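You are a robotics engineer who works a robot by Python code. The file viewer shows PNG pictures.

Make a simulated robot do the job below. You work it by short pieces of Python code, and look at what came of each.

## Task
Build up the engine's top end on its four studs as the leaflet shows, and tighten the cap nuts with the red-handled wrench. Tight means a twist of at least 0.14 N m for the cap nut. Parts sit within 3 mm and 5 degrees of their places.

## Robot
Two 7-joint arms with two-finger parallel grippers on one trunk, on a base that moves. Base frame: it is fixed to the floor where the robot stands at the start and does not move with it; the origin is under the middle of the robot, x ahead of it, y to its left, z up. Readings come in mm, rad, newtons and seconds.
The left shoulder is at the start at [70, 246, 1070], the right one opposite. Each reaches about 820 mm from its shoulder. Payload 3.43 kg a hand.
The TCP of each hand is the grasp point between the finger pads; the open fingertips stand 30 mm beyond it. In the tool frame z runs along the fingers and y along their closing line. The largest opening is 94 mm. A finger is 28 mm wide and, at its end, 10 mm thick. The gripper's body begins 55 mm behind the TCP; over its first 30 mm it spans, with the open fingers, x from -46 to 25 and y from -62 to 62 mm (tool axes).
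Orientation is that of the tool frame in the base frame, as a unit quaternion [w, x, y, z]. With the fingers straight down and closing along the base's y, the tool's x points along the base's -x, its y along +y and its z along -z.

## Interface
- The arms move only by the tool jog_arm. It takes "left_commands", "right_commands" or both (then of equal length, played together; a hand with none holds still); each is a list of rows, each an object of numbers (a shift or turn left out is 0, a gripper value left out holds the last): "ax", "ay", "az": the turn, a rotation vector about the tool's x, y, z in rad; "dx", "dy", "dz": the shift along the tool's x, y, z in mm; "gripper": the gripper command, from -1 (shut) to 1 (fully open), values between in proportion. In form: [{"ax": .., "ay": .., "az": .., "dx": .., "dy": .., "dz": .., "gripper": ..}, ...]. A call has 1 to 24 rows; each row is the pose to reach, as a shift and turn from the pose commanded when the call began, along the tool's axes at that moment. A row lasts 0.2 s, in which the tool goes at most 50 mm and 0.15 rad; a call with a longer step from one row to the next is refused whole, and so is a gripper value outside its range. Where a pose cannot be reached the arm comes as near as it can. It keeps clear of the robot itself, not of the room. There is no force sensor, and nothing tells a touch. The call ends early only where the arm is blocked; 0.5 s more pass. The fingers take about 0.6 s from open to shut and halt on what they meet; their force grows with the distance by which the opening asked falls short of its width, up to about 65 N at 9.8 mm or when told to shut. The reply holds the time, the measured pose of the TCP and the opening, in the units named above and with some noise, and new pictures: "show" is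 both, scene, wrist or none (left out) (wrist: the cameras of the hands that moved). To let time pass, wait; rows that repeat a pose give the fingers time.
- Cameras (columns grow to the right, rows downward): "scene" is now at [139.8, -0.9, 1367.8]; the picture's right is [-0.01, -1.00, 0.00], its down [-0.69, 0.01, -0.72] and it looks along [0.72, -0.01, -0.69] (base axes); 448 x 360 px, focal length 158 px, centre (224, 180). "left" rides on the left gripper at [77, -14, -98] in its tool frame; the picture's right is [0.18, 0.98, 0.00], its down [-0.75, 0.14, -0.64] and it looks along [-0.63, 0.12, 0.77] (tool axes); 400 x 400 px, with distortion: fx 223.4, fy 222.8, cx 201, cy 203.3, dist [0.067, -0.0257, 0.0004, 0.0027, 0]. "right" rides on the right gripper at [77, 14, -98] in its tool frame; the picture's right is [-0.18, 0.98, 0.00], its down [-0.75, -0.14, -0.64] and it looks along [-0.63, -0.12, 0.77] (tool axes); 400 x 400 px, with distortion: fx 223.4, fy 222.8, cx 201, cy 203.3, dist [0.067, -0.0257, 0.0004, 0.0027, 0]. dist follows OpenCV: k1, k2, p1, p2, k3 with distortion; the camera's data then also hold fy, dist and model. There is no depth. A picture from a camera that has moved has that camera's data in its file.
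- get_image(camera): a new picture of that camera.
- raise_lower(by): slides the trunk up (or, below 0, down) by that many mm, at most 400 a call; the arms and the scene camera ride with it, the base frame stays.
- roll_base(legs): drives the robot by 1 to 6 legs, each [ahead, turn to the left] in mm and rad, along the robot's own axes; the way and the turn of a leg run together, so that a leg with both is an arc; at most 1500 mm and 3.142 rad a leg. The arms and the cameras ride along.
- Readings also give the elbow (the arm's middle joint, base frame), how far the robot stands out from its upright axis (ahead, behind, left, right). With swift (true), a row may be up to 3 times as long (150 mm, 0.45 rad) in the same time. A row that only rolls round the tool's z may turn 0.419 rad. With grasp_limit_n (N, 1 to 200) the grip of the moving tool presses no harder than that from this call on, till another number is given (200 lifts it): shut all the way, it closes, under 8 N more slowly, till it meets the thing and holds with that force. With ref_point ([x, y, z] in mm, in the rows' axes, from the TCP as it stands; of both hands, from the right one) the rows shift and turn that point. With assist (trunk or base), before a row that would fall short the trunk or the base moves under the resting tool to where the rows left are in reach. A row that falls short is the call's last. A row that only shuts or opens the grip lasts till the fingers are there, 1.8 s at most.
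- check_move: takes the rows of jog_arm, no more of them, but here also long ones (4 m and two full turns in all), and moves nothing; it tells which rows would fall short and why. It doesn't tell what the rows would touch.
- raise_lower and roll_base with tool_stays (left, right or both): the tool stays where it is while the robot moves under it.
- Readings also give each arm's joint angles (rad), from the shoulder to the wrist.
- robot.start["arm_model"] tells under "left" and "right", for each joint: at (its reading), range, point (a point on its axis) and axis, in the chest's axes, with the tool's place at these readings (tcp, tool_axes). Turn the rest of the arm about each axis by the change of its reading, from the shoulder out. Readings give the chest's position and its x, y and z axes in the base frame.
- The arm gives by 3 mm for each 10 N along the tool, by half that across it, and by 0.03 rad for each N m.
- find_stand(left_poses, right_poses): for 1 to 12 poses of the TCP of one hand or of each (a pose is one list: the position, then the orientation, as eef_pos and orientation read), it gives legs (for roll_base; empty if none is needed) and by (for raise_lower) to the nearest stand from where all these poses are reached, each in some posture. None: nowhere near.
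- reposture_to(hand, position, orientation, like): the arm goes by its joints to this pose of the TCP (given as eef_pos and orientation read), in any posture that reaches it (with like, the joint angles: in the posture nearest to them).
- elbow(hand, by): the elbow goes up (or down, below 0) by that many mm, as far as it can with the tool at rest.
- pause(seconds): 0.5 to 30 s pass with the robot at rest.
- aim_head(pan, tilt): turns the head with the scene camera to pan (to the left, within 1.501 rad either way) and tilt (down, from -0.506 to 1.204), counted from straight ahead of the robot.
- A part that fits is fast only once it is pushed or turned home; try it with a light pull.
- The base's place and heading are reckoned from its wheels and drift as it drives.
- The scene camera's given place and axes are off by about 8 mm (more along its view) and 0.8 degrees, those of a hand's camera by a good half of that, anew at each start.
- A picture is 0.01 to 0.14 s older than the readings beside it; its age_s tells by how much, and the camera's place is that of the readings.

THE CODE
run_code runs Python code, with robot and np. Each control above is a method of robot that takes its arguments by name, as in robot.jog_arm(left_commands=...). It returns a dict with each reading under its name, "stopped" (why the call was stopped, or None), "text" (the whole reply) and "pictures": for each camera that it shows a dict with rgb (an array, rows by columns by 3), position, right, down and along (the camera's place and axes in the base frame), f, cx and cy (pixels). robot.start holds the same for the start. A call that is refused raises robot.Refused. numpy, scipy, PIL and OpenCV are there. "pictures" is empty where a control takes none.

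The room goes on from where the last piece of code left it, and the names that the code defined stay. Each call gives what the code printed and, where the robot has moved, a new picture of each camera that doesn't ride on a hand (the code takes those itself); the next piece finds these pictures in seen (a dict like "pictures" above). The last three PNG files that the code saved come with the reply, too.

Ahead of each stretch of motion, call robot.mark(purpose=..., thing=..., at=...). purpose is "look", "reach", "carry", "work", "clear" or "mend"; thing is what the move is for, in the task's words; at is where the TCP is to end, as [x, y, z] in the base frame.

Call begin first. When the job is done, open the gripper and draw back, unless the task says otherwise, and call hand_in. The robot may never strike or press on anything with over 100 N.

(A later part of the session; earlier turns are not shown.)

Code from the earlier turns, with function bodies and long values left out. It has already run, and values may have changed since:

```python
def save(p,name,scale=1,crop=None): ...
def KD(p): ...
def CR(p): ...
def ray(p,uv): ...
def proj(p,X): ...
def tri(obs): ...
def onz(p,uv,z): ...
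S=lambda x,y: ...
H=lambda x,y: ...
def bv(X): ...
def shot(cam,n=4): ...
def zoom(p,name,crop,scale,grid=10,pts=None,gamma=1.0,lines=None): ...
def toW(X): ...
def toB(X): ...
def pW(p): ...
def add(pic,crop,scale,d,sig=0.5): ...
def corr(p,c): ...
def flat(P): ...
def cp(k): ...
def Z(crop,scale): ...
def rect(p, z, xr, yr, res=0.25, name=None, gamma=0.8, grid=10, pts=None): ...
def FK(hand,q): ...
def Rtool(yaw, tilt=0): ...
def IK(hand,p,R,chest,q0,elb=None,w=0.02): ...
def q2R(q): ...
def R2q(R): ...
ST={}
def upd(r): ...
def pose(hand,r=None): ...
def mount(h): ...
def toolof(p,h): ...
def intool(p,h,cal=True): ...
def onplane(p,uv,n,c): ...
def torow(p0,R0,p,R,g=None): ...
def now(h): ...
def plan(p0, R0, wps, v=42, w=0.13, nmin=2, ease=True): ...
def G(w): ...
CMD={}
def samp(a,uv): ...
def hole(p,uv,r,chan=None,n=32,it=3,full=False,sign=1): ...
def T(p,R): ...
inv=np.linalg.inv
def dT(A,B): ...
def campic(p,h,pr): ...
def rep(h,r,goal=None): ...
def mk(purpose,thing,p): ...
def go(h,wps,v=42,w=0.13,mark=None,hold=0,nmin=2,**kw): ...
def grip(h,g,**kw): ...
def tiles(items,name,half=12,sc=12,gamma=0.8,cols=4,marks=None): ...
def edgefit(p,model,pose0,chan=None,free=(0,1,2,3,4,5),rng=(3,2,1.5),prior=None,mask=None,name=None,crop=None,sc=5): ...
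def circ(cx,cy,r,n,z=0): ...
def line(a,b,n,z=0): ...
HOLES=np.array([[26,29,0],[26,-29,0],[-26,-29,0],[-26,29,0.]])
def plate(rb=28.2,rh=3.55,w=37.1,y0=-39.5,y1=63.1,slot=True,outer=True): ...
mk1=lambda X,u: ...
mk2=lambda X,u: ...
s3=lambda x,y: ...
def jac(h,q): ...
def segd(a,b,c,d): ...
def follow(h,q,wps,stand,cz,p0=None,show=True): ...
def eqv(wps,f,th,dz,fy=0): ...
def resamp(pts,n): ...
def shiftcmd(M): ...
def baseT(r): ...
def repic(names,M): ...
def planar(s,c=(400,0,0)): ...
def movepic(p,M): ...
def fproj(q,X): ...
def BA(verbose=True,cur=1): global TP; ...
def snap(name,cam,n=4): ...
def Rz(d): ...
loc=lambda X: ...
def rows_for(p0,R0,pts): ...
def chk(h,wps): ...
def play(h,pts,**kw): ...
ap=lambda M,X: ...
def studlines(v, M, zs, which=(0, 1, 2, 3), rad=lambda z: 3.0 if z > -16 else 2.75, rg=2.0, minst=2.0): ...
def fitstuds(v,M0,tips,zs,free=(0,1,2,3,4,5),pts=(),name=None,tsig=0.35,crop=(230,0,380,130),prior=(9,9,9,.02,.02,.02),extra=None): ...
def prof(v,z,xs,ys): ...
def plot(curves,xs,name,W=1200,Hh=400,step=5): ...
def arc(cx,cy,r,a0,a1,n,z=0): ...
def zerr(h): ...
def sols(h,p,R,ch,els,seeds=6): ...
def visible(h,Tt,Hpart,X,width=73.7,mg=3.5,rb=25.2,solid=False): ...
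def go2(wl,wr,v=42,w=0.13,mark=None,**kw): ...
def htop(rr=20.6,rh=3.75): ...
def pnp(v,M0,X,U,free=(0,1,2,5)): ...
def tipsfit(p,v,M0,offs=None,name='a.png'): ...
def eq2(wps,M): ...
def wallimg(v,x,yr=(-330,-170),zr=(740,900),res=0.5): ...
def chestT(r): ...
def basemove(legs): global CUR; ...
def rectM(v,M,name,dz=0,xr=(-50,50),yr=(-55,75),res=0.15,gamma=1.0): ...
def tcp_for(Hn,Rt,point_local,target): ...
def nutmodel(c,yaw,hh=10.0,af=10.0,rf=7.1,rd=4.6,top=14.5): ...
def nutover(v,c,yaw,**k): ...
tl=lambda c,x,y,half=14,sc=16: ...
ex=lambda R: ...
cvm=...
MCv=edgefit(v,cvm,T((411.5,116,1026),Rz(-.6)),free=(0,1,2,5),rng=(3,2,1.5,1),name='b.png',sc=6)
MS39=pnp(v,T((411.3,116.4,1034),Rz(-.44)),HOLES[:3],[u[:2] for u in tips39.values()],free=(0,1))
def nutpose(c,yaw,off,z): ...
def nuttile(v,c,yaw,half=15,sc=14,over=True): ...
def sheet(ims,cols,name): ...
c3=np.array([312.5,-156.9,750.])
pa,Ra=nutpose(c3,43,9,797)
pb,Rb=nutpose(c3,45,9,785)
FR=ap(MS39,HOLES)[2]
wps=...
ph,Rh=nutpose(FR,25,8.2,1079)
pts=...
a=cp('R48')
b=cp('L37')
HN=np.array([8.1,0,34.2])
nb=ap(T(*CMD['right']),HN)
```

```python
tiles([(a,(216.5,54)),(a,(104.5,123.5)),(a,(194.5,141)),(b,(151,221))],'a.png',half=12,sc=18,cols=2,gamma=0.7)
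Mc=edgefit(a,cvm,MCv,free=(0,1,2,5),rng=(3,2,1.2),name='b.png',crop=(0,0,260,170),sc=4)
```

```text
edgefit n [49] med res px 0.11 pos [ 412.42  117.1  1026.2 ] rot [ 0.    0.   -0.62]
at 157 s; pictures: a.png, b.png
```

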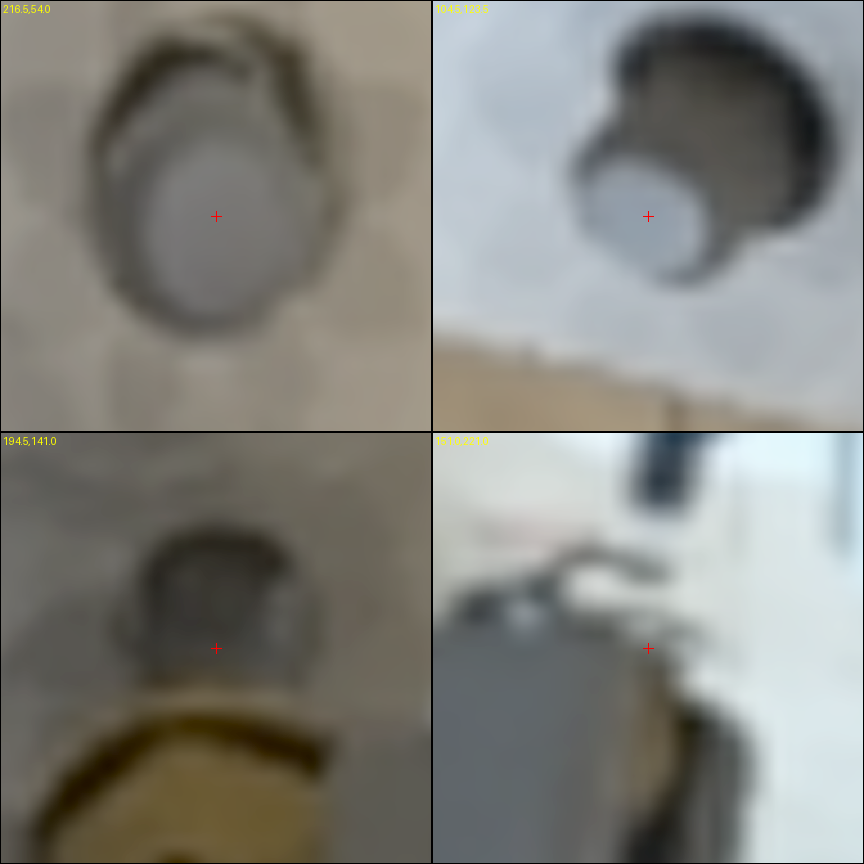

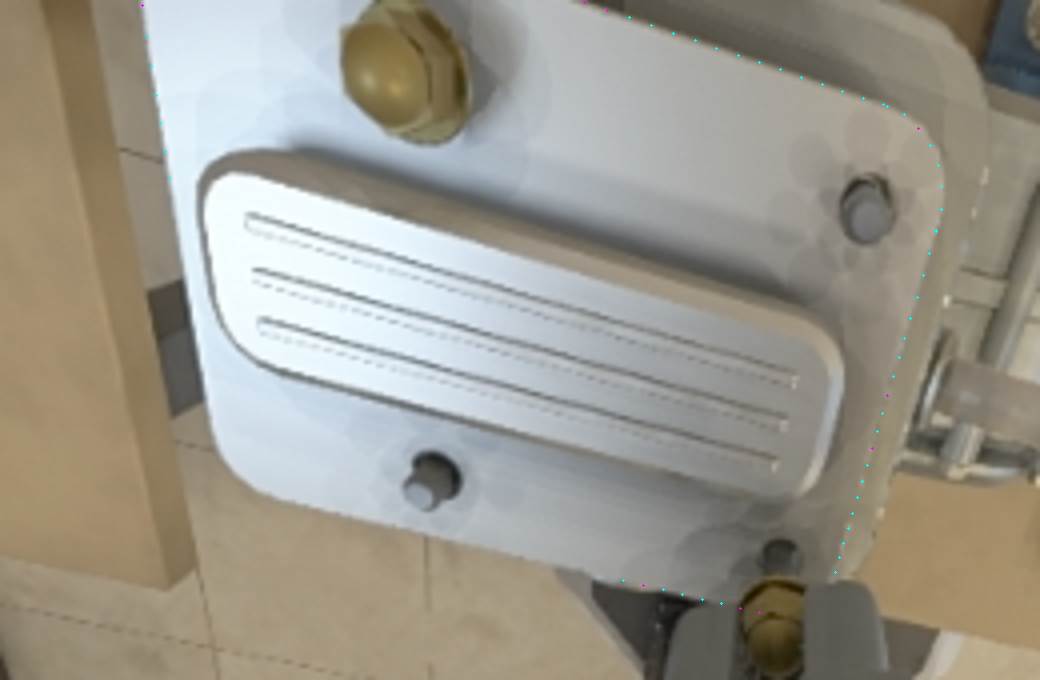

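```python
M1=pnp(a,MS39,[HOLES[1],HOLES[3]],[(216.7,54.6),(104.3,123.5)])
print(ap(M1,HOLES)[2], ap(Mc,HOLES)[2], fproj(a,ap(M1,HOLES))[2], fproj(a,ap(M1,HOLES)-[0,0,5])[2])
M2=pnp(a,MS39,[HOLES[1],HOLES[3]],[(216.7,54.6),(104.3,123.5)],free=(0,1,5)); print(ap(M2,HOLES)[2])
print(onplane(b,(151.9,212.4),[0,1,0],87.6))
# nut and finger in the left view
Tt=T(*CMD['right'])
fing=[np.array([[14,14.6,10],[14,14.6,26],[14,11.3,29.4],[14,4.6,29.4],[14,4.6,10]])*[1,s,1] for s in(1,-1)]+[np.array([[-14,-14.6,10],[-14,-14.6,26],[-14,-11.3,29.4],[14,-11.3,29.4]])]
zoom(b,'b.png',(125,200,165,240),22,gamma=0.8,lines=[fproj(b,ap(Tt,f)) for f in fing]+nutover(b,nb,55,rf=6.8)[:2],pts=fproj(b,ap(M1,HOLES)))
```

```text
pnp [ 412.14  117.02 1035.7 ] [ 0.    0.   -0.45] res [ 0. -0. -0.  0.]
[ 385.92   88.23 1035.7 ] [ 386.11   88.38 1026.2 ] [193.98 145.27] [194.12 142.09]
pnp [ 411.82  117.14 1034.  ] [ 0.    0.   -0.46] res [-0.6  0.2  0.7 -0.5]
[ 385.59   88.35 1034.  ]
[ 385.2    87.6  1033.75]
at 157 s; pictures: b.png
```

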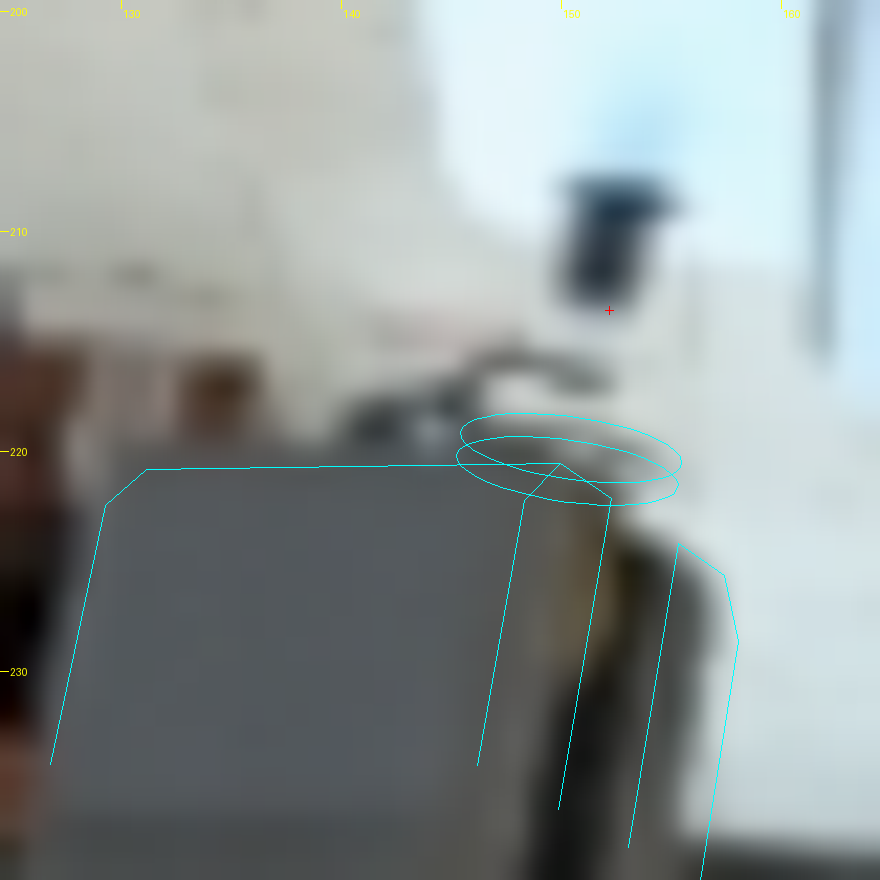

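```python
p1=ph+[1.2,0.4,0]
go('right',[(np.r_[p1[:2],1072.0],Rh),(np.r_[p1[:2],1065.0],Rh)],v=4,mark=('carry','cap nut'))
snap('R49','right',4); snap('L38','left',4); a=cp('R49'); b=cp('L38')
Tt=T(*CMD['right']); nb=ap(Tt,HN); print(nb,zerr('right'))
print(fproj(a,ap(M1,HOLES)))
u=fproj(a,ap(M1,HOLES))
tiles([(a,u[1]),(a,u[3]),(a,(194,152)),(cp('R48'),(194,152))],'a.png',half=14,sc=15,cols=2,gamma=0.7)
zoom(b,'b.png',(125,195,165,235),22,gamma=0.8,lines=[fproj(b,ap(Tt,f)) for f in fing]+nutover(b,nb,55,rf=6.8)[:2])
```

```text
right cmd [ 378.91   84.6  1065.  ] width 9.2 q [1.943, 0.136, 1.335, 1.866, 1.431, 1.55, 0.735] elbow [ 369. -242. 1336.] chest z 1236.7 stopped None
   eef-cmd [-3.38 -1.77  0.   -0.08  0.22  0.34] cam-cmd [-1.91 -1.05 -0.7  -0.1   0.2   0.27]
[ 386.25   88.02 1030.8 ] -0.34821819109674834
[[ 91.41  21.89]
 [218.38  61.95]
 [193.73 156.88]
 [ 97.35 134.44]]
at 158 s; pictures: scene, a.png, b.png
```

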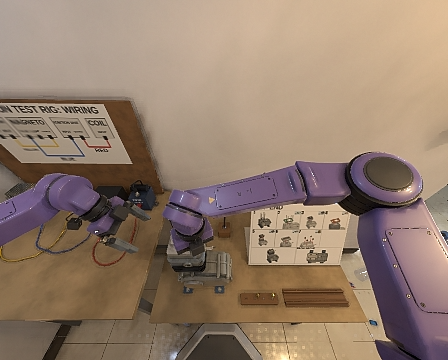

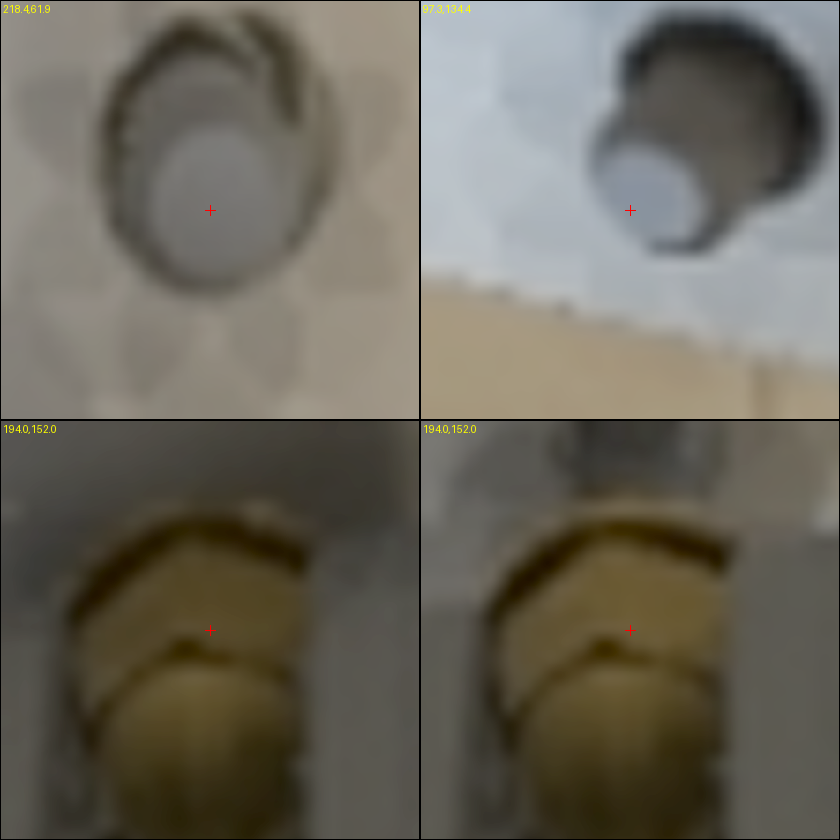

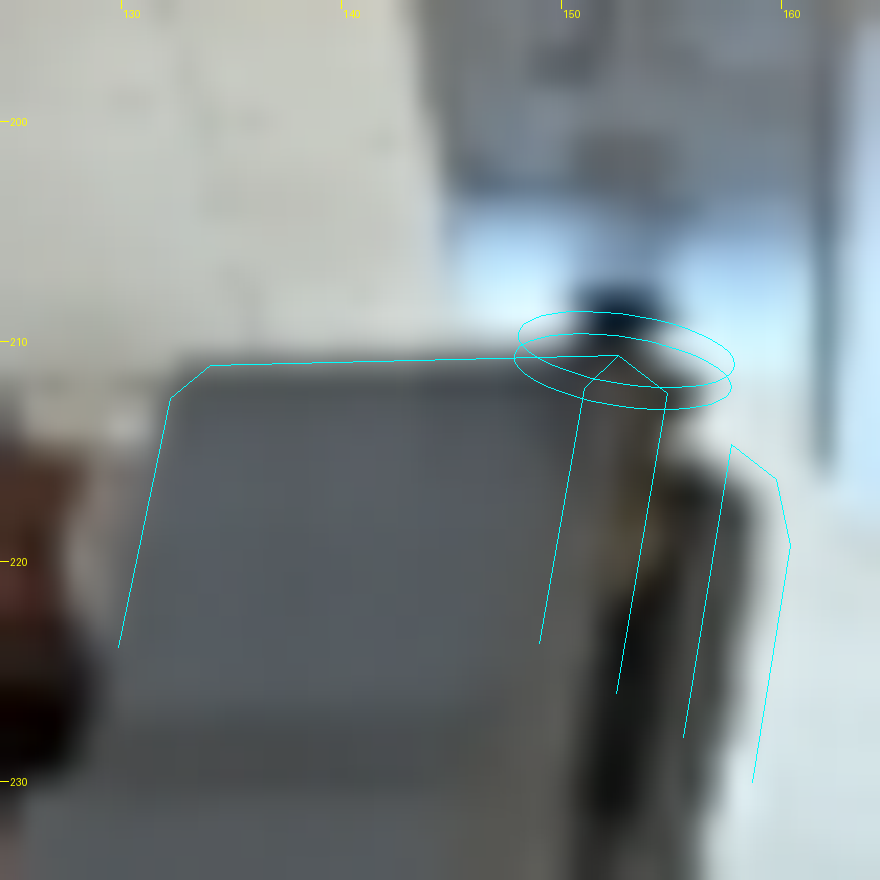

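```python
M2=pnp(a,M1,[HOLES[1],HOLES[3]],[(218.7,61.4),(98.7,133.3)]); print(ap(M2,HOLES)[2], nb)
print(ap(inv(Tt),ap(M2,HOLES)[2]))
# n1 at rest: stud tip in the tool frame, from R43
v=cp('R43'); M3=pnp(v,MS39,[HOLES[1]],[(287.3,160.6)],free=(0,1)); print(ap(inv(T(*v['tool'])),ap(M3,HOLES)[0]))
```

```text
pnp [ 412.21  116.78 1034.08] [ 0.    0.   -0.48] res [ 0. -0.  0. -0.]
[ 385.97   88.   1034.08] [ 386.25   88.02 1030.8 ]
[ 7.84 -0.1  30.92]
pnp [ 412.62  117.65 1034.  ] [ 0.    0.   -0.44] res [0. 0.]
[-4.76 -1.15 27.  ]
at 158 s; pictures: none, as the robot has not moved
```

```python
def twist_pts(c,off,y0,y1,z0,z1,step=8.0):
    n=int(np.ceil(abs(y1-y0)/step))+1; wt=np.ones(n); wt[0]=wt[-1]=0.5; s=np.cumsum(wt)/wt.sum()
    return [nutpose(c,y0+(y1-y0)*t,off,z0+(z1-z0)*t) for t in s]
cF=ap(T(*CMD['right']),np.array([8.2,0,34]))
pts=twist_pts(cF,8.2,25,-20,1065,1063.8,step=7.5)
mk('work','cap nut',pts[-1][0]); play('right',pts)
snap('R50','right',4); snap('L39','left',4); a=cp('R50'); b=cp('L39')
Tt=T(*CMD['right']); nb=ap(Tt,HN); print(nb,zerr('right'))
u=fproj(a,ap(M2,HOLES)); print(u)
tiles([(a,u[1]),(a,u[3]),(a,(194,152)),(cp('R49'),(194,152))],'a.png',half=14,sc=15,cols=2,gamma=0.7)
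zoom(b,'b.png',(125,195,165,235),22,gamma=0.8,lines=[fproj(b,ap(Tt,f)) for f in fing]+nutover(b,nb,55,rf=6.8)[:2])
```

```text
right cmd [ 378.64   90.87 1063.8 ] width 9.2 q [1.909, 0.12, 1.361, 1.843, 1.391, 1.587, 1.515] elbow [ 371. -237. 1327.] chest z 1236.6 stopped None
   eef-cmd [-2.49  0.5   2.   -0.33  0.24  0.35] cam-cmd [-3.07 -1.3   1.3  -0.08  0.13  0.21]
[ 386.25   88.1  1029.6 ] 1.6505527460342364
[[ 62.52 132.23]
 [139.91  75.01]
 [194.54 156.43]
 [125.78 193.52]]
at 160 s; pictures: scene, a.png, b.png
```

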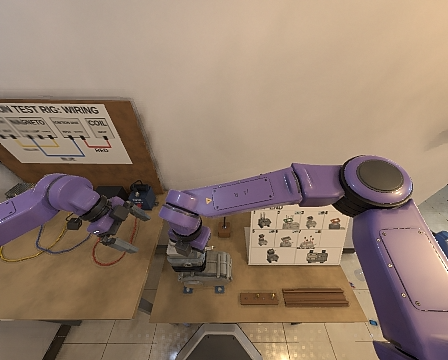

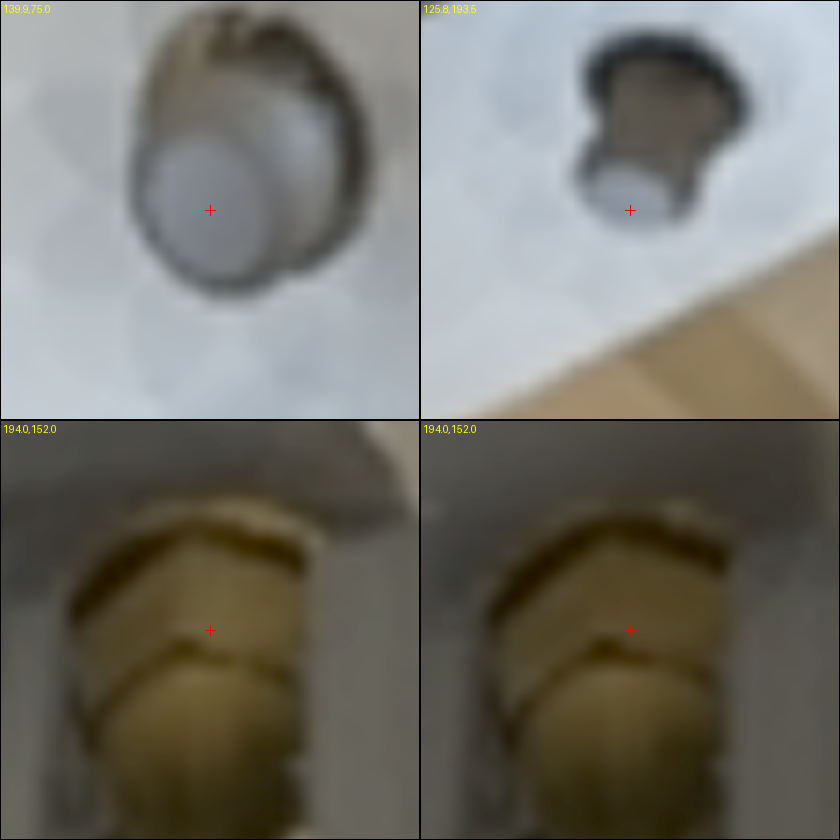

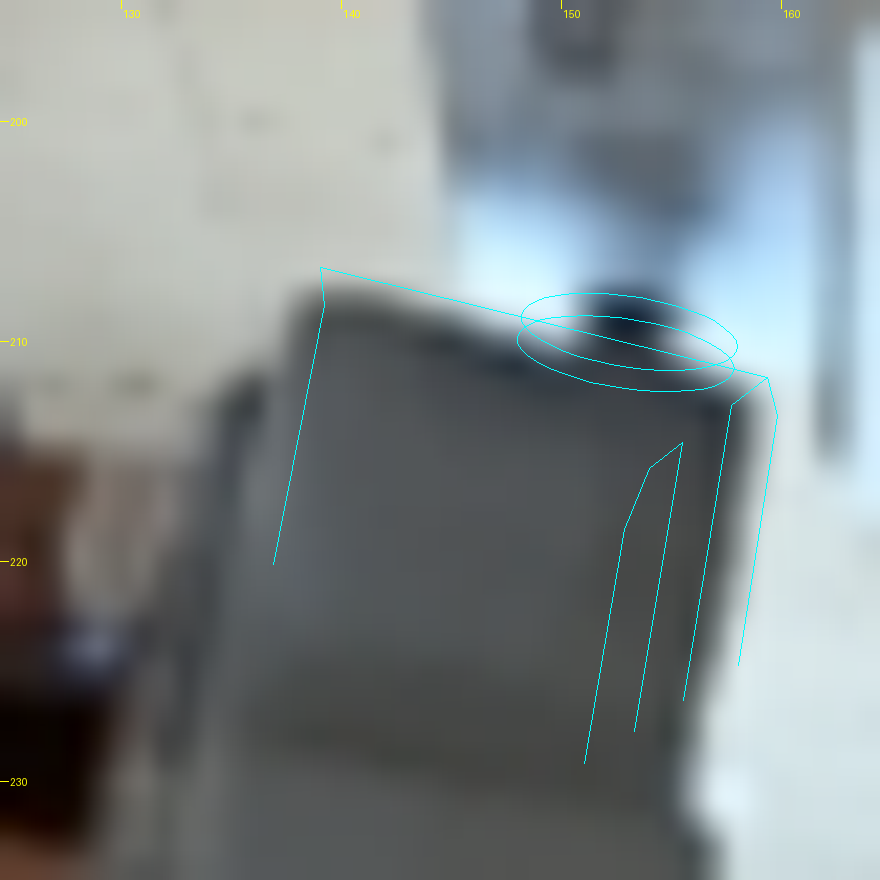

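```python
M3=pnp(a,M2,[HOLES[1],HOLES[3]],[(139.8,74.7),(125.7,192.7)]); print(ap(inv(Tt),ap(M3,HOLES)[2]))
pc,Rc=CMD['right']
go('right',[(np.r_[pc[:2],1069.0],Rc)],v=3,mark=('work','cap nut'))
snap('R51','right',4); snap('L40','left',4); a=cp('R51'); b=cp('L40'); print(zerr('right'))
tiles([(cp('R50'),(139.9,75)),(a,(139.9,75)),(cp('R50'),(125.8,193.5)),(a,(125.8,193.5)),(cp('R50'),(194,152)),(a,(194,152)),(cp('L39'),(150,210)),(b,(150,210))],'a.png',half=12,sc=11,cols=4,gamma=0.7)
```

```text
pnp [ 412.33  117.05 1033.06] [ 0.    0.   -0.52] res [-0.  0. -0.  0.]
[ 7.86 -0.12 30.74]
right cmd [ 378.64   90.87 1069.  ] width 9.1 q [1.911, 0.122, 1.361, 1.845, 1.393, 1.588, 1.513] elbow [ 371. -237. 1326.] chest z 1236.2 stopped None
   eef-cmd [-2.39  0.53 -3.2  -0.33  0.36  0.35] cam-cmd [-3.42 -1.97 -4.55 -0.18  0.31  0.28]
-3.8771140863814253
at 161 s; pictures: scene, a.png
```

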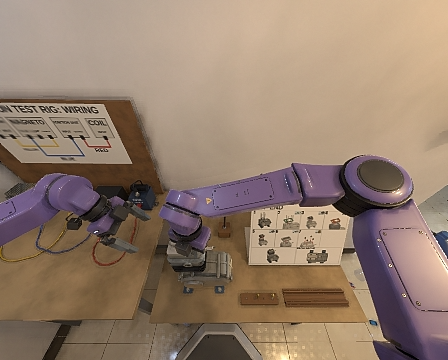

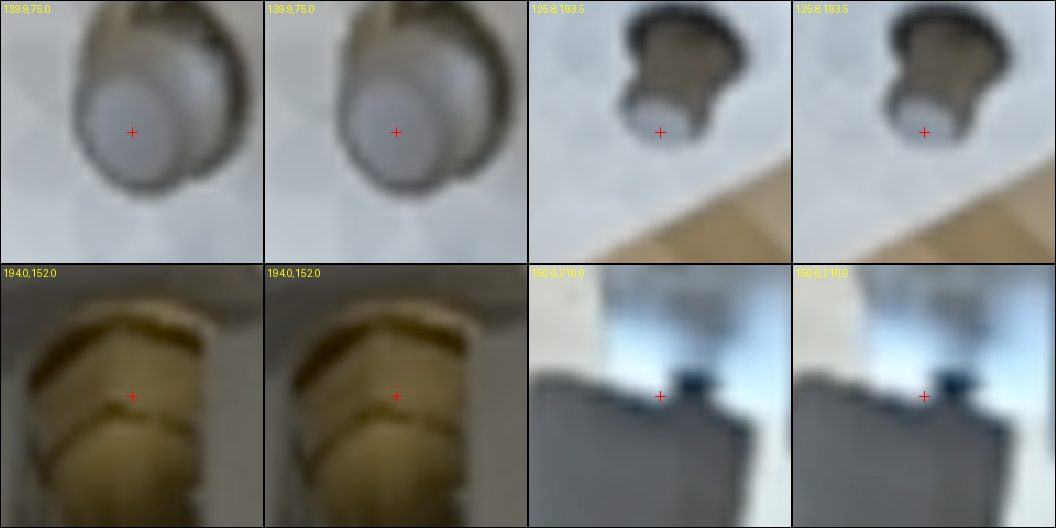

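```python
pc,Rc=CMD['right']
mk('clear','cap nut',np.r_[pc[:2],1086.])
play('right',[(np.r_[pc[:2],1066.8],Rc,G(18)),(np.r_[pc[:2],1066.8],Rc),(np.r_[pc[:2],1066.8],Rc),(np.r_[pc[:2],1073],Rc),(np.r_[pc[:2],1086],Rc)])
print(ST['right_width'])
c2=np.array([322.8,-134.8,750.]); p2,R2=nutpose(c2,2,8.5,799)
wps=[(np.array([372,40,1094.]),Rtool(-17)),(np.array([348,-60,1060.]),Rtool(-11)),(np.array([318,-130,880.]),Rtool(0)),(p2,R2)]
go('right',wps,mark=('reach','cap nut'))
snap('R52','right',4); snap('L41','left',6)
a=cp('R52'); b=cp('L41')
zoom(a,'a.png',(160,120,240,200),11,gamma=0.7,lines=nutover(a,c2,32,rf=6.8))
sheet([nuttile(a,c2,32,over=o,sc=14,half=16) for o in (False,True)],2,'c.png')
zoom(b,'b.png',(140,175,220,235),12,gamma=0.8); print(zerr('right'))
```

```text
right cmd [ 378.64   90.87 1086.  ] width 18.0 q [1.943, 0.131, 1.389, 1.838, 1.419, 1.625, 1.484] elbow [ 368. -241. 1339.] chest z 1236.4 stopped None
   eef-cmd [-2.6  -1.39 -0.4  -0.33  0.36  0.35] cam-cmd [-1.74 -1.28 -1.76 -0.24  0.18  0.38]
18.0
right cmd [ 314.31 -135.1   799.  ] width 18.0 q [1.508, 0.686, 0.754, 2.19, 0.649, 1.114, 1.382] elbow [ 326. -398. 1201.] chest z 1236.4 stopped None
   eef-cmd [-4.41 -3.29  0.5  -0.42  0.52  0.15] cam-cmd [-3.33 -3.21 -0.21 -0.41  0.5   0.14]
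0.1472842583216334
at 165 s; pictures: scene, a.png, c.png, b.png
```

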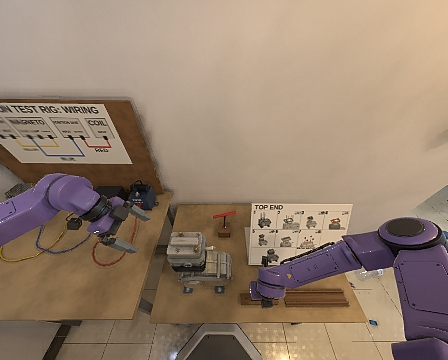

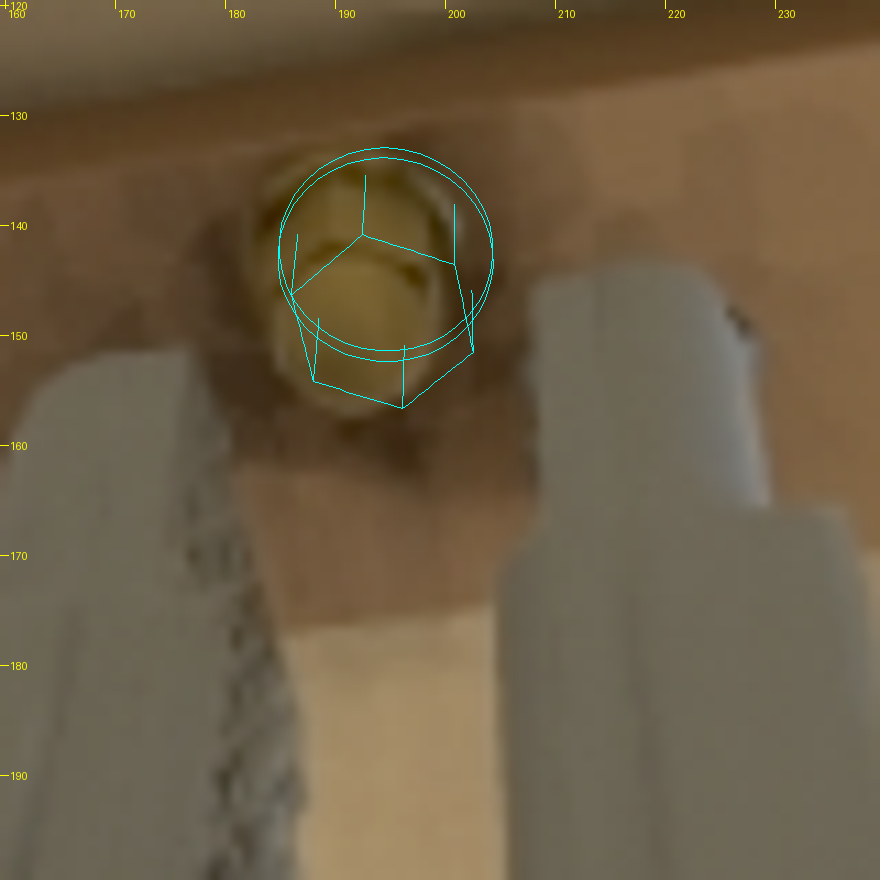

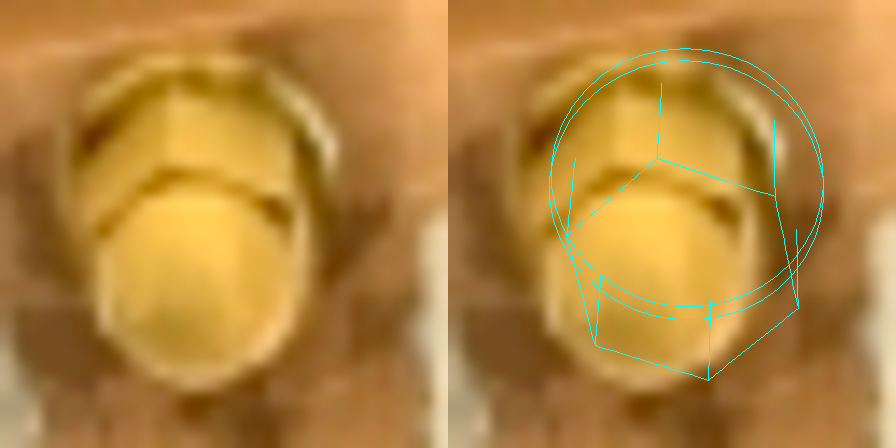

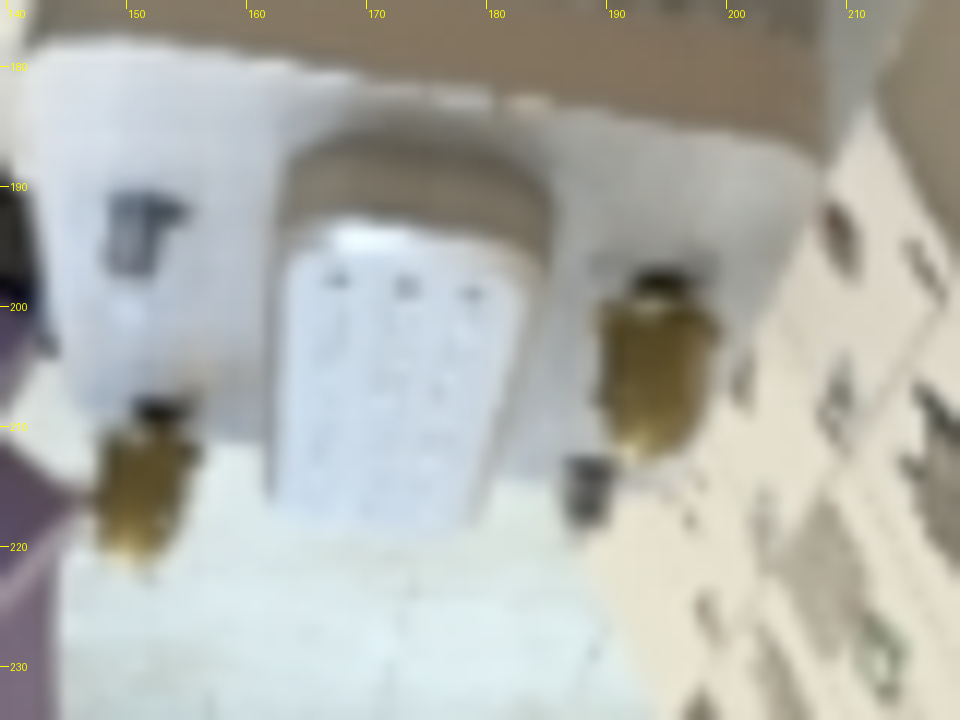

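```python
c2=np.array([322.7,-132.7,750.]); pa,Ra=nutpose(c2,1,8.8,795); pb,Rb=nutpose(c2,1,8.8,785.5)
go('right',[(pa,Ra),(pb,Rb)],v=10,mark=('reach','cap nut'))
snap('R53','right',4); a=cp('R53')
sheet([nuttile(a,c2,31,over=o,sc=14,half=16) for o in (False,True)],2,'c.png'); print(zerr('right'))
```

```text
right cmd [ 313.9  -132.85  785.5 ] width 18.3 q [1.464, 0.672, 0.761, 2.152, 0.634, 1.089, 1.405] elbow [ 330. -396. 1188.] chest z 1236.4 stopped None
   eef-cmd [-3.17 -3.65  1.2   0.05  0.47  0.34] cam-cmd [-2.8  -2.75  0.62  0.1   0.44  0.21]
0.9108588088115539
at 166 s; pictures: scene, c.png
```

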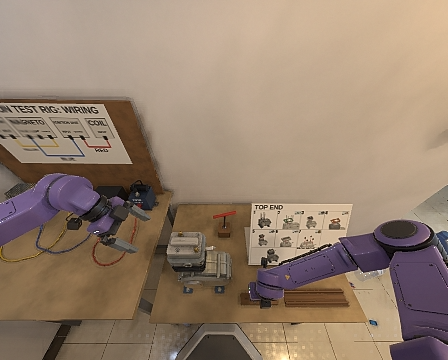

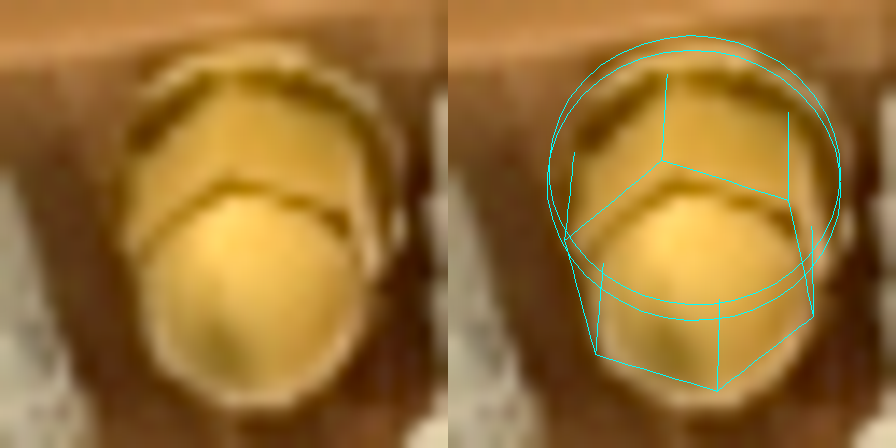

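```python
mk('reach','cap nut',pb)
grip('right',-1,grasp_limit_n=12)
assert 8.8<ST['right_width']<9.8
FL=ap(M1,HOLES)[3]
ph,Rh=nutpose(FL,20,8.3,1078)
mk('carry','cap nut',ph)
pts=plan(*CMD['right'],[(pb+[0,0,10],Rb)],v=10,nmin=2)
pts+=plan(pb+[0,0,10],Rb,[(pb+[0,0,30],Rb),(np.array([320,-120,880.]),Rtool(3)),(np.array([348,-45,1075.]),Rtool(11)),(np.array([370,60,1106.]),Rtool(17)),(np.array([377,128,1098.]),Rtool(20)),(ph,Rh)],v=42)
play('right',pts)
snap('R54','right',4); snap('L42','left',4); a=cp('R54'); b=cp('L42')
Tt=T(*CMD['right']); HN=np.array([8.3,0,34.8]); nb=ap(Tt,HN); print(nb,zerr('right'))
u=fproj(a,ap(M1,HOLES)); print(u)
zoom(a,'a.png',(150,30,350,200),5,gamma=0.7,pts=u,lines=nutover(a,nb,50,rf=6.8))
zoom(b,'b.png',(120,182,170,222),18,gamma=0.8,lines=[fproj(b,ap(Tt,f)) for f in fing]+nutover(b,nb,50,rf=6.8)[:2])
```

```text
right cmd [ 313.9  -132.85  785.5 ] width 9.4 q [1.466, 0.667, 0.761, 2.15, 0.635, 1.096, 1.407] elbow [ 334. -394. 1190.] chest z 1236.4 stopped None
   eef-cmd [-3.22 -3.46  1.3  -0.31  0.54  0.23] cam-cmd [-3.52 -2.48 -0.5  -0.24  0.41  0.27]
right cmd [ 378.58  143.39 1078.  ] width 9.4 q [1.958, -0.063, 1.361, 1.651, 1.487, 1.585, 0.792] elbow [ 365. -185. 1342.] chest z 1236.1 stopped None
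   eef-cmd [-2.65 -1.37 -0.6  -0.25  0.4   0.06] cam-cmd [-1.85 -2.19 -0.28 -0.22  0.35 -0.02]
[ 386.37  146.22 1043.2 ] -0.44036359290225846
[[208.95  54.59]
 [313.91  73.88]
 [276.49 158.94]
 [194.48 147.01]]
at 171 s; pictures: scene, a.png, b.png
```

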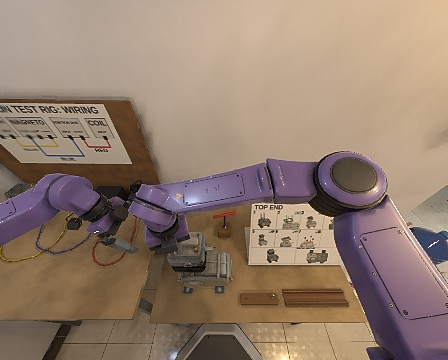

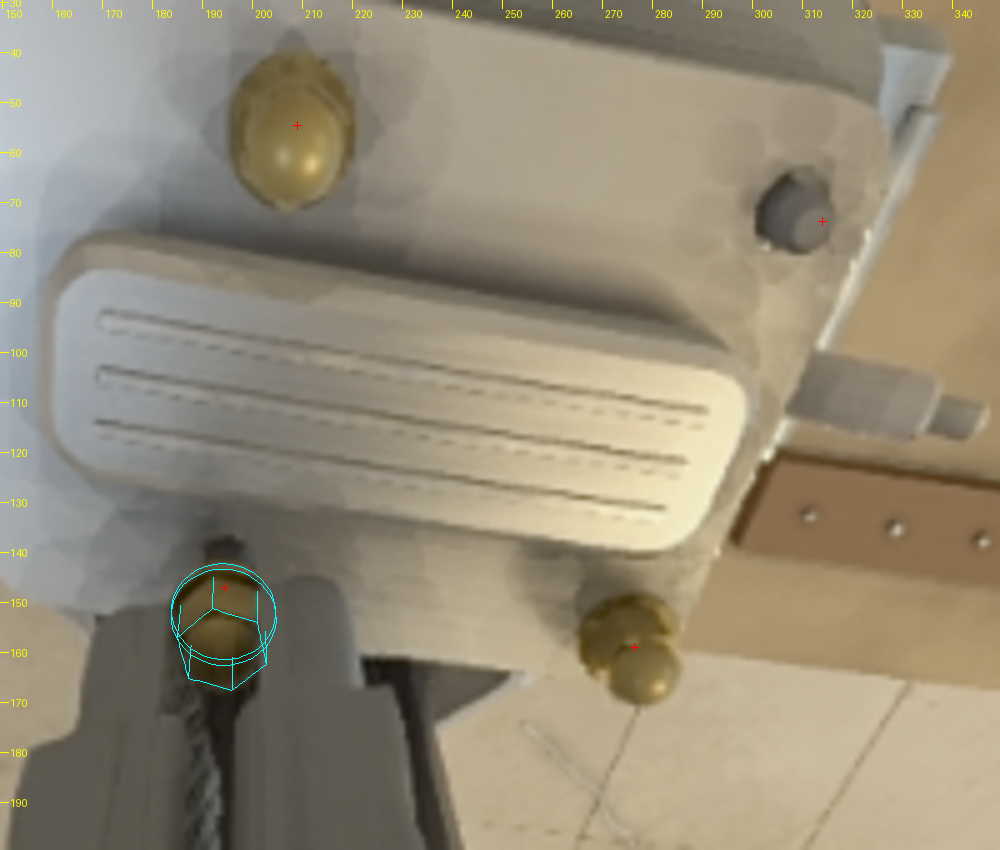

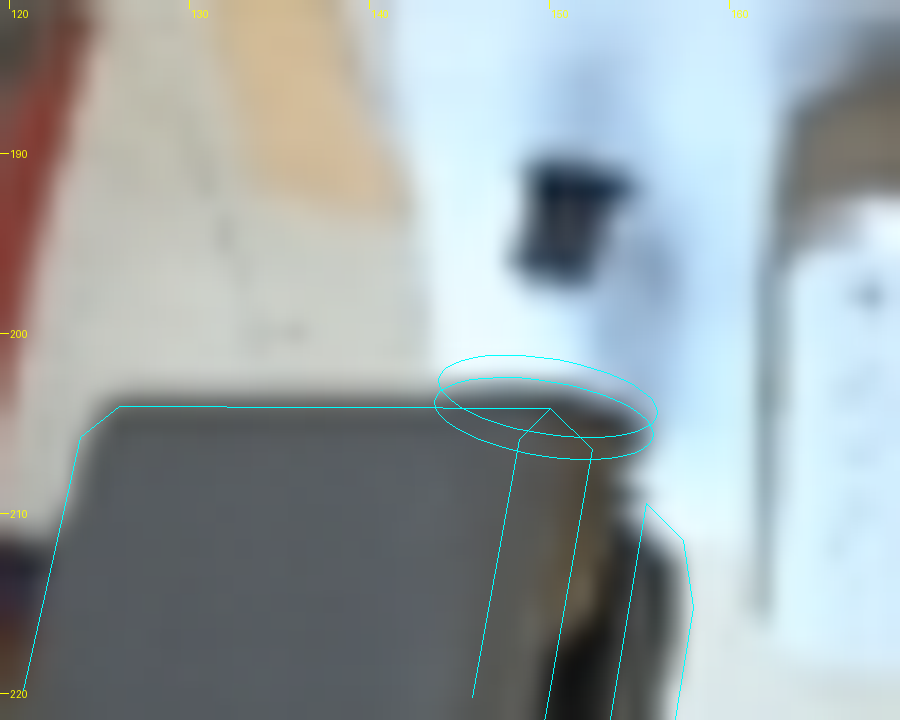

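```python
tiles([(a,(312,74.6)),(a,(194.5,143)),(a,(194,152)),(cp('R49'),(194,152))],'a.png',half=12,sc=18,cols=2,gamma=0.7)
Mc2=edgefit(a,cvm,Mc,free=(0,1,2,5),rng=(3,2,1.2),name='b.png',crop=(90,0,340,180),sc=4)
print(ap(Mc2,HOLES)[3], fproj(a,ap(Mc2,HOLES)+[0,0,9]))
print(onplane(b,(150.1,196.4),[0,1,0],145.5))
```

```text
edgefit n [73] med res px 0.2 pos [ 411.74  116.87 1025.46] rot [ 0.    0.   -0.54]
[ 386.01  146.11 1025.46] [[209.1   55.16]
 [312.96  74.42]
 [275.94 158.68]
 [194.6  146.72]]
[ 385.02  145.5  1034.08]
at 171 s; pictures: a.png, b.png
```

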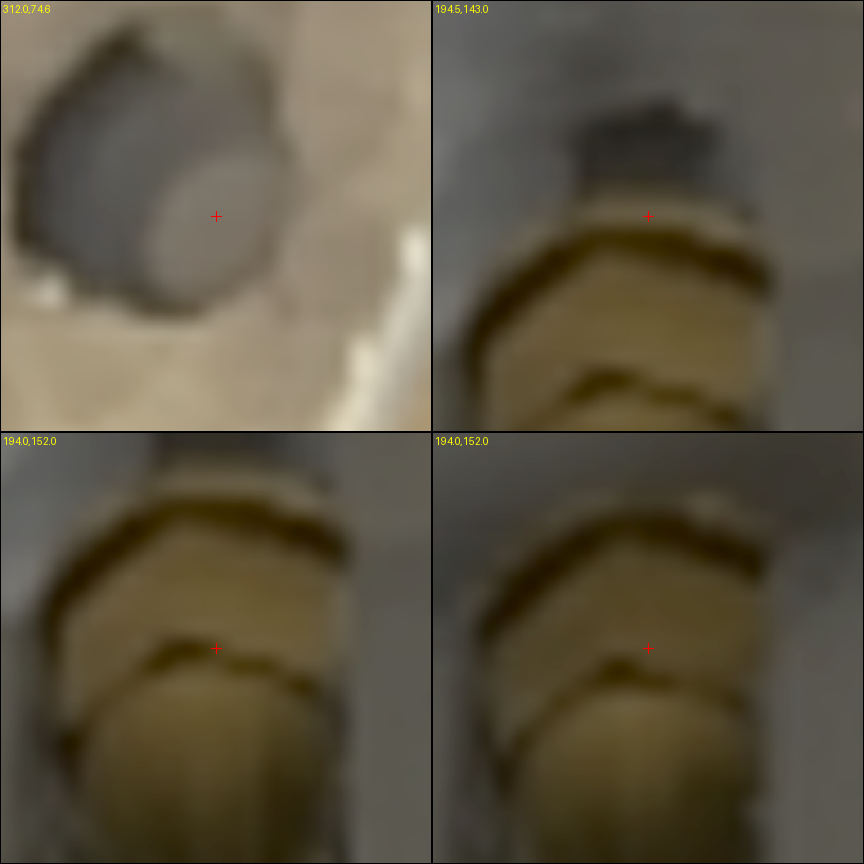

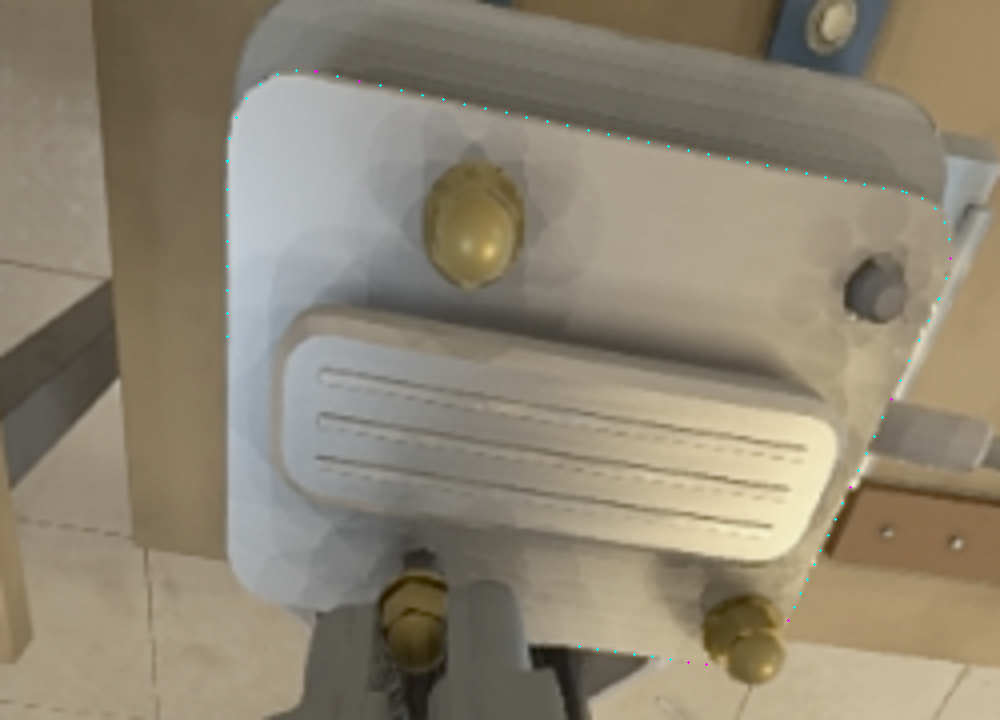

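```python
p1=ph+[-0.8,-0.1,0]
go('right',[(np.r_[p1[:2],1071.0],Rh),(np.r_[p1[:2],1063.8],Rh)],v=4,mark=('carry','cap nut'))
snap('R55','right',4); snap('L43','left',4); a=cp('R55'); b=cp('L43')
Tt=T(*CMD['right']); HN=np.array([8.6,0,32.8]); nb=ap(Tt,HN); print(nb,zerr('right'))
Mc3=edgefit(a,cvm,Mc2,free=(0,1,2,5),rng=(3,2,1.2),name='c.png',crop=(90,0,350,190),sc=3)
print(ap(inv(Tt),ap(Mc3,HOLES)[3]+[0,0,8.6]))
u=fproj(a,ap(Mc3,HOLES)+[0,0,8.6])
tiles([(a,u[1]),(a,(194,152)),(cp('R54'),(194,152))],'a.png',half=14,sc=12,cols=3,gamma=0.7)
zoom(b,'b.png',(120,182,170,222),18,gamma=0.8,lines=[fproj(b,ap(Tt,f)) for f in fing]+nutover(b,nb,50,rf=6.8)[:2])
```

```text
right cmd [ 377.78  143.29 1063.8 ] width 9.5 q [1.936, -0.066, 1.347, 1.658, 1.471, 1.56, 0.815] elbow [ 367. -183. 1332.] chest z 1236.2 stopped None
   eef-cmd [-2.31  0.06  1.7  -0.21  0.29 -0.06] cam-cmd [-0.76 -1.33  1.1  -0.15  0.2   0.05]
[ 385.86  146.23 1031.  ] 1.399253409581661
edgefit n [78] med res px 0.13 pos [ 411.95  116.78 1023.43] rot [ 0.    0.   -0.38]
[ 8.77  0.36 31.77]
at 172 s; pictures: scene, c.png, a.png, b.png
```

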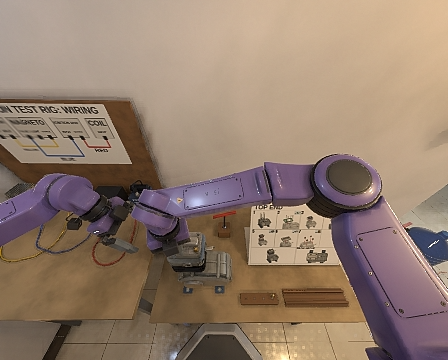

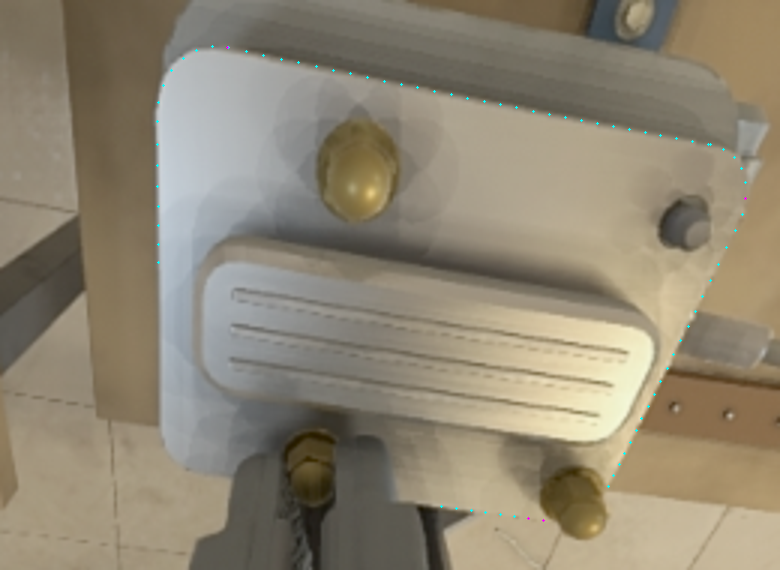

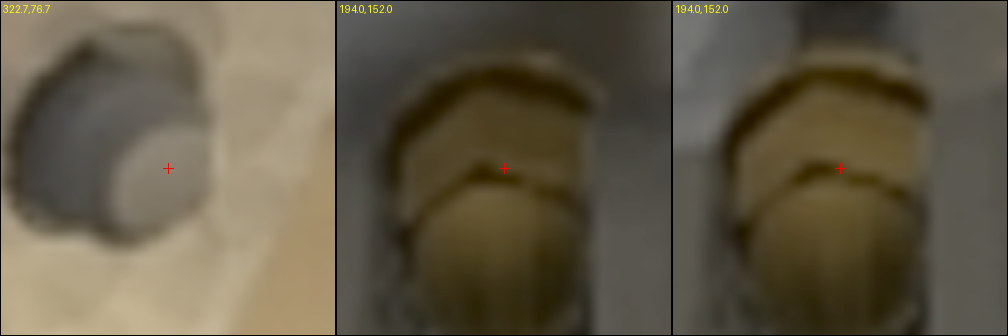

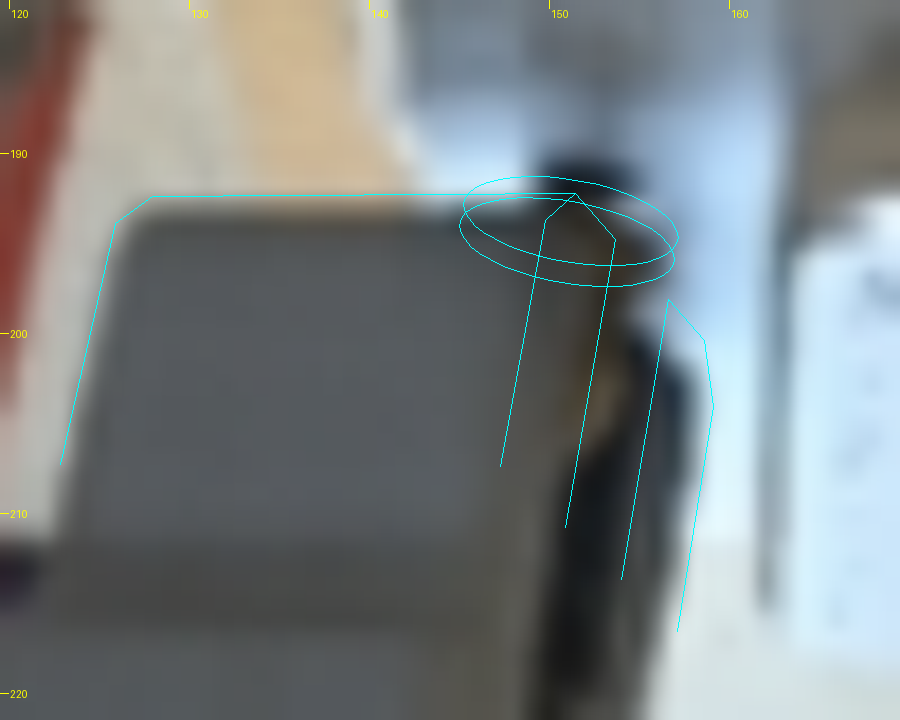

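```python
cF=ap(T(*CMD['right']),np.array([8.6,0,33]))
pts=twist_pts(cF,8.6,20,-25,1063.8,1063.6,step=7.5)
mk('work','cap nut',pts[-1][0]); play('right',pts)
print(zerr('right'))
pc,Rc=CMD['right']
mk('clear','cap nut',np.r_[pc[:2],1088.])
play('right',[(np.r_[pc[:2],1065.5],Rc,G(18)),(np.r_[pc[:2],1066],Rc),(np.r_[pc[:2],1066.5],Rc),(np.r_[pc[:2],1073],Rc),(np.r_[pc[:2],1088],Rc)])
c4=np.array([321.3,-192.2,750.]); p4,R4=nutpose(c4,-27,-8.0,799)
wps=[(np.array([372,100,1100.]),Rtool(-25)),(np.array([366,30,1096.]),Rtool(-25)),(np.array([348,-75,1055.]),Rtool(-26)),(np.array([330,-185,880.]),Rtool(-27)),(p4,R4)]
go('right',wps,mark=('reach','cap nut'))
snap('R56','right',4); snap('L44','left',6)
a=cp('R56'); b=cp('L44')
zoom(a,'a.png',(160,120,240,200),11,gamma=0.7,lines=nutover(a,c4,3,rf=6.8))
sheet([nuttile(a,c4,3,over=o,sc=14,half=16) for o in (False,True)],2,'c.png')
zoom(b,'b.png',(140,175,220,235),12,gamma=0.8); print(zerr('right'))
```

```text
right cmd [ 378.06  149.86 1063.6 ] width 9.4 q [1.911, -0.082, 1.365, 1.634, 1.436, 1.588, 1.59] elbow [ 365. -179. 1327.] chest z 1236.1 stopped None
   eef-cmd [-3.22 -0.68  1.9   0.01  0.11  0.27] cam-cmd [-2.65  0.01  1.07 -0.21  0.12  0.27]
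1.4829962300259467
right cmd [ 378.06  149.86 1088.  ] width 17.5 q [1.948, -0.075, 1.396, 1.623, 1.459, 1.632, 1.559] elbow [ 364. -181. 1337.] chest z 1236.1 stopped None
   eef-cmd [-2.12  0.64  0.9   0.01  0.11  0.27] cam-cmd [-1.32 -1.19 -1.05 -0.14  0.23  0.24]
right cmd [ 328.43 -195.83  799.  ] width 17.5 q [1.541, 0.922, 0.717, 2.197, 0.663, 1.068, 1.667] elbow [ 282. -451. 1207.] chest z 1236.1 stopped None
   eef-cmd [-3.9  -3.02 -0.1  -0.17  0.59  0.42] cam-cmd [-5.15 -2.69 -0.62 -0.06  0.49  0.4 ]
-0.357723749915408
at 179 s; pictures: scene, a.png, c.png, b.png
```

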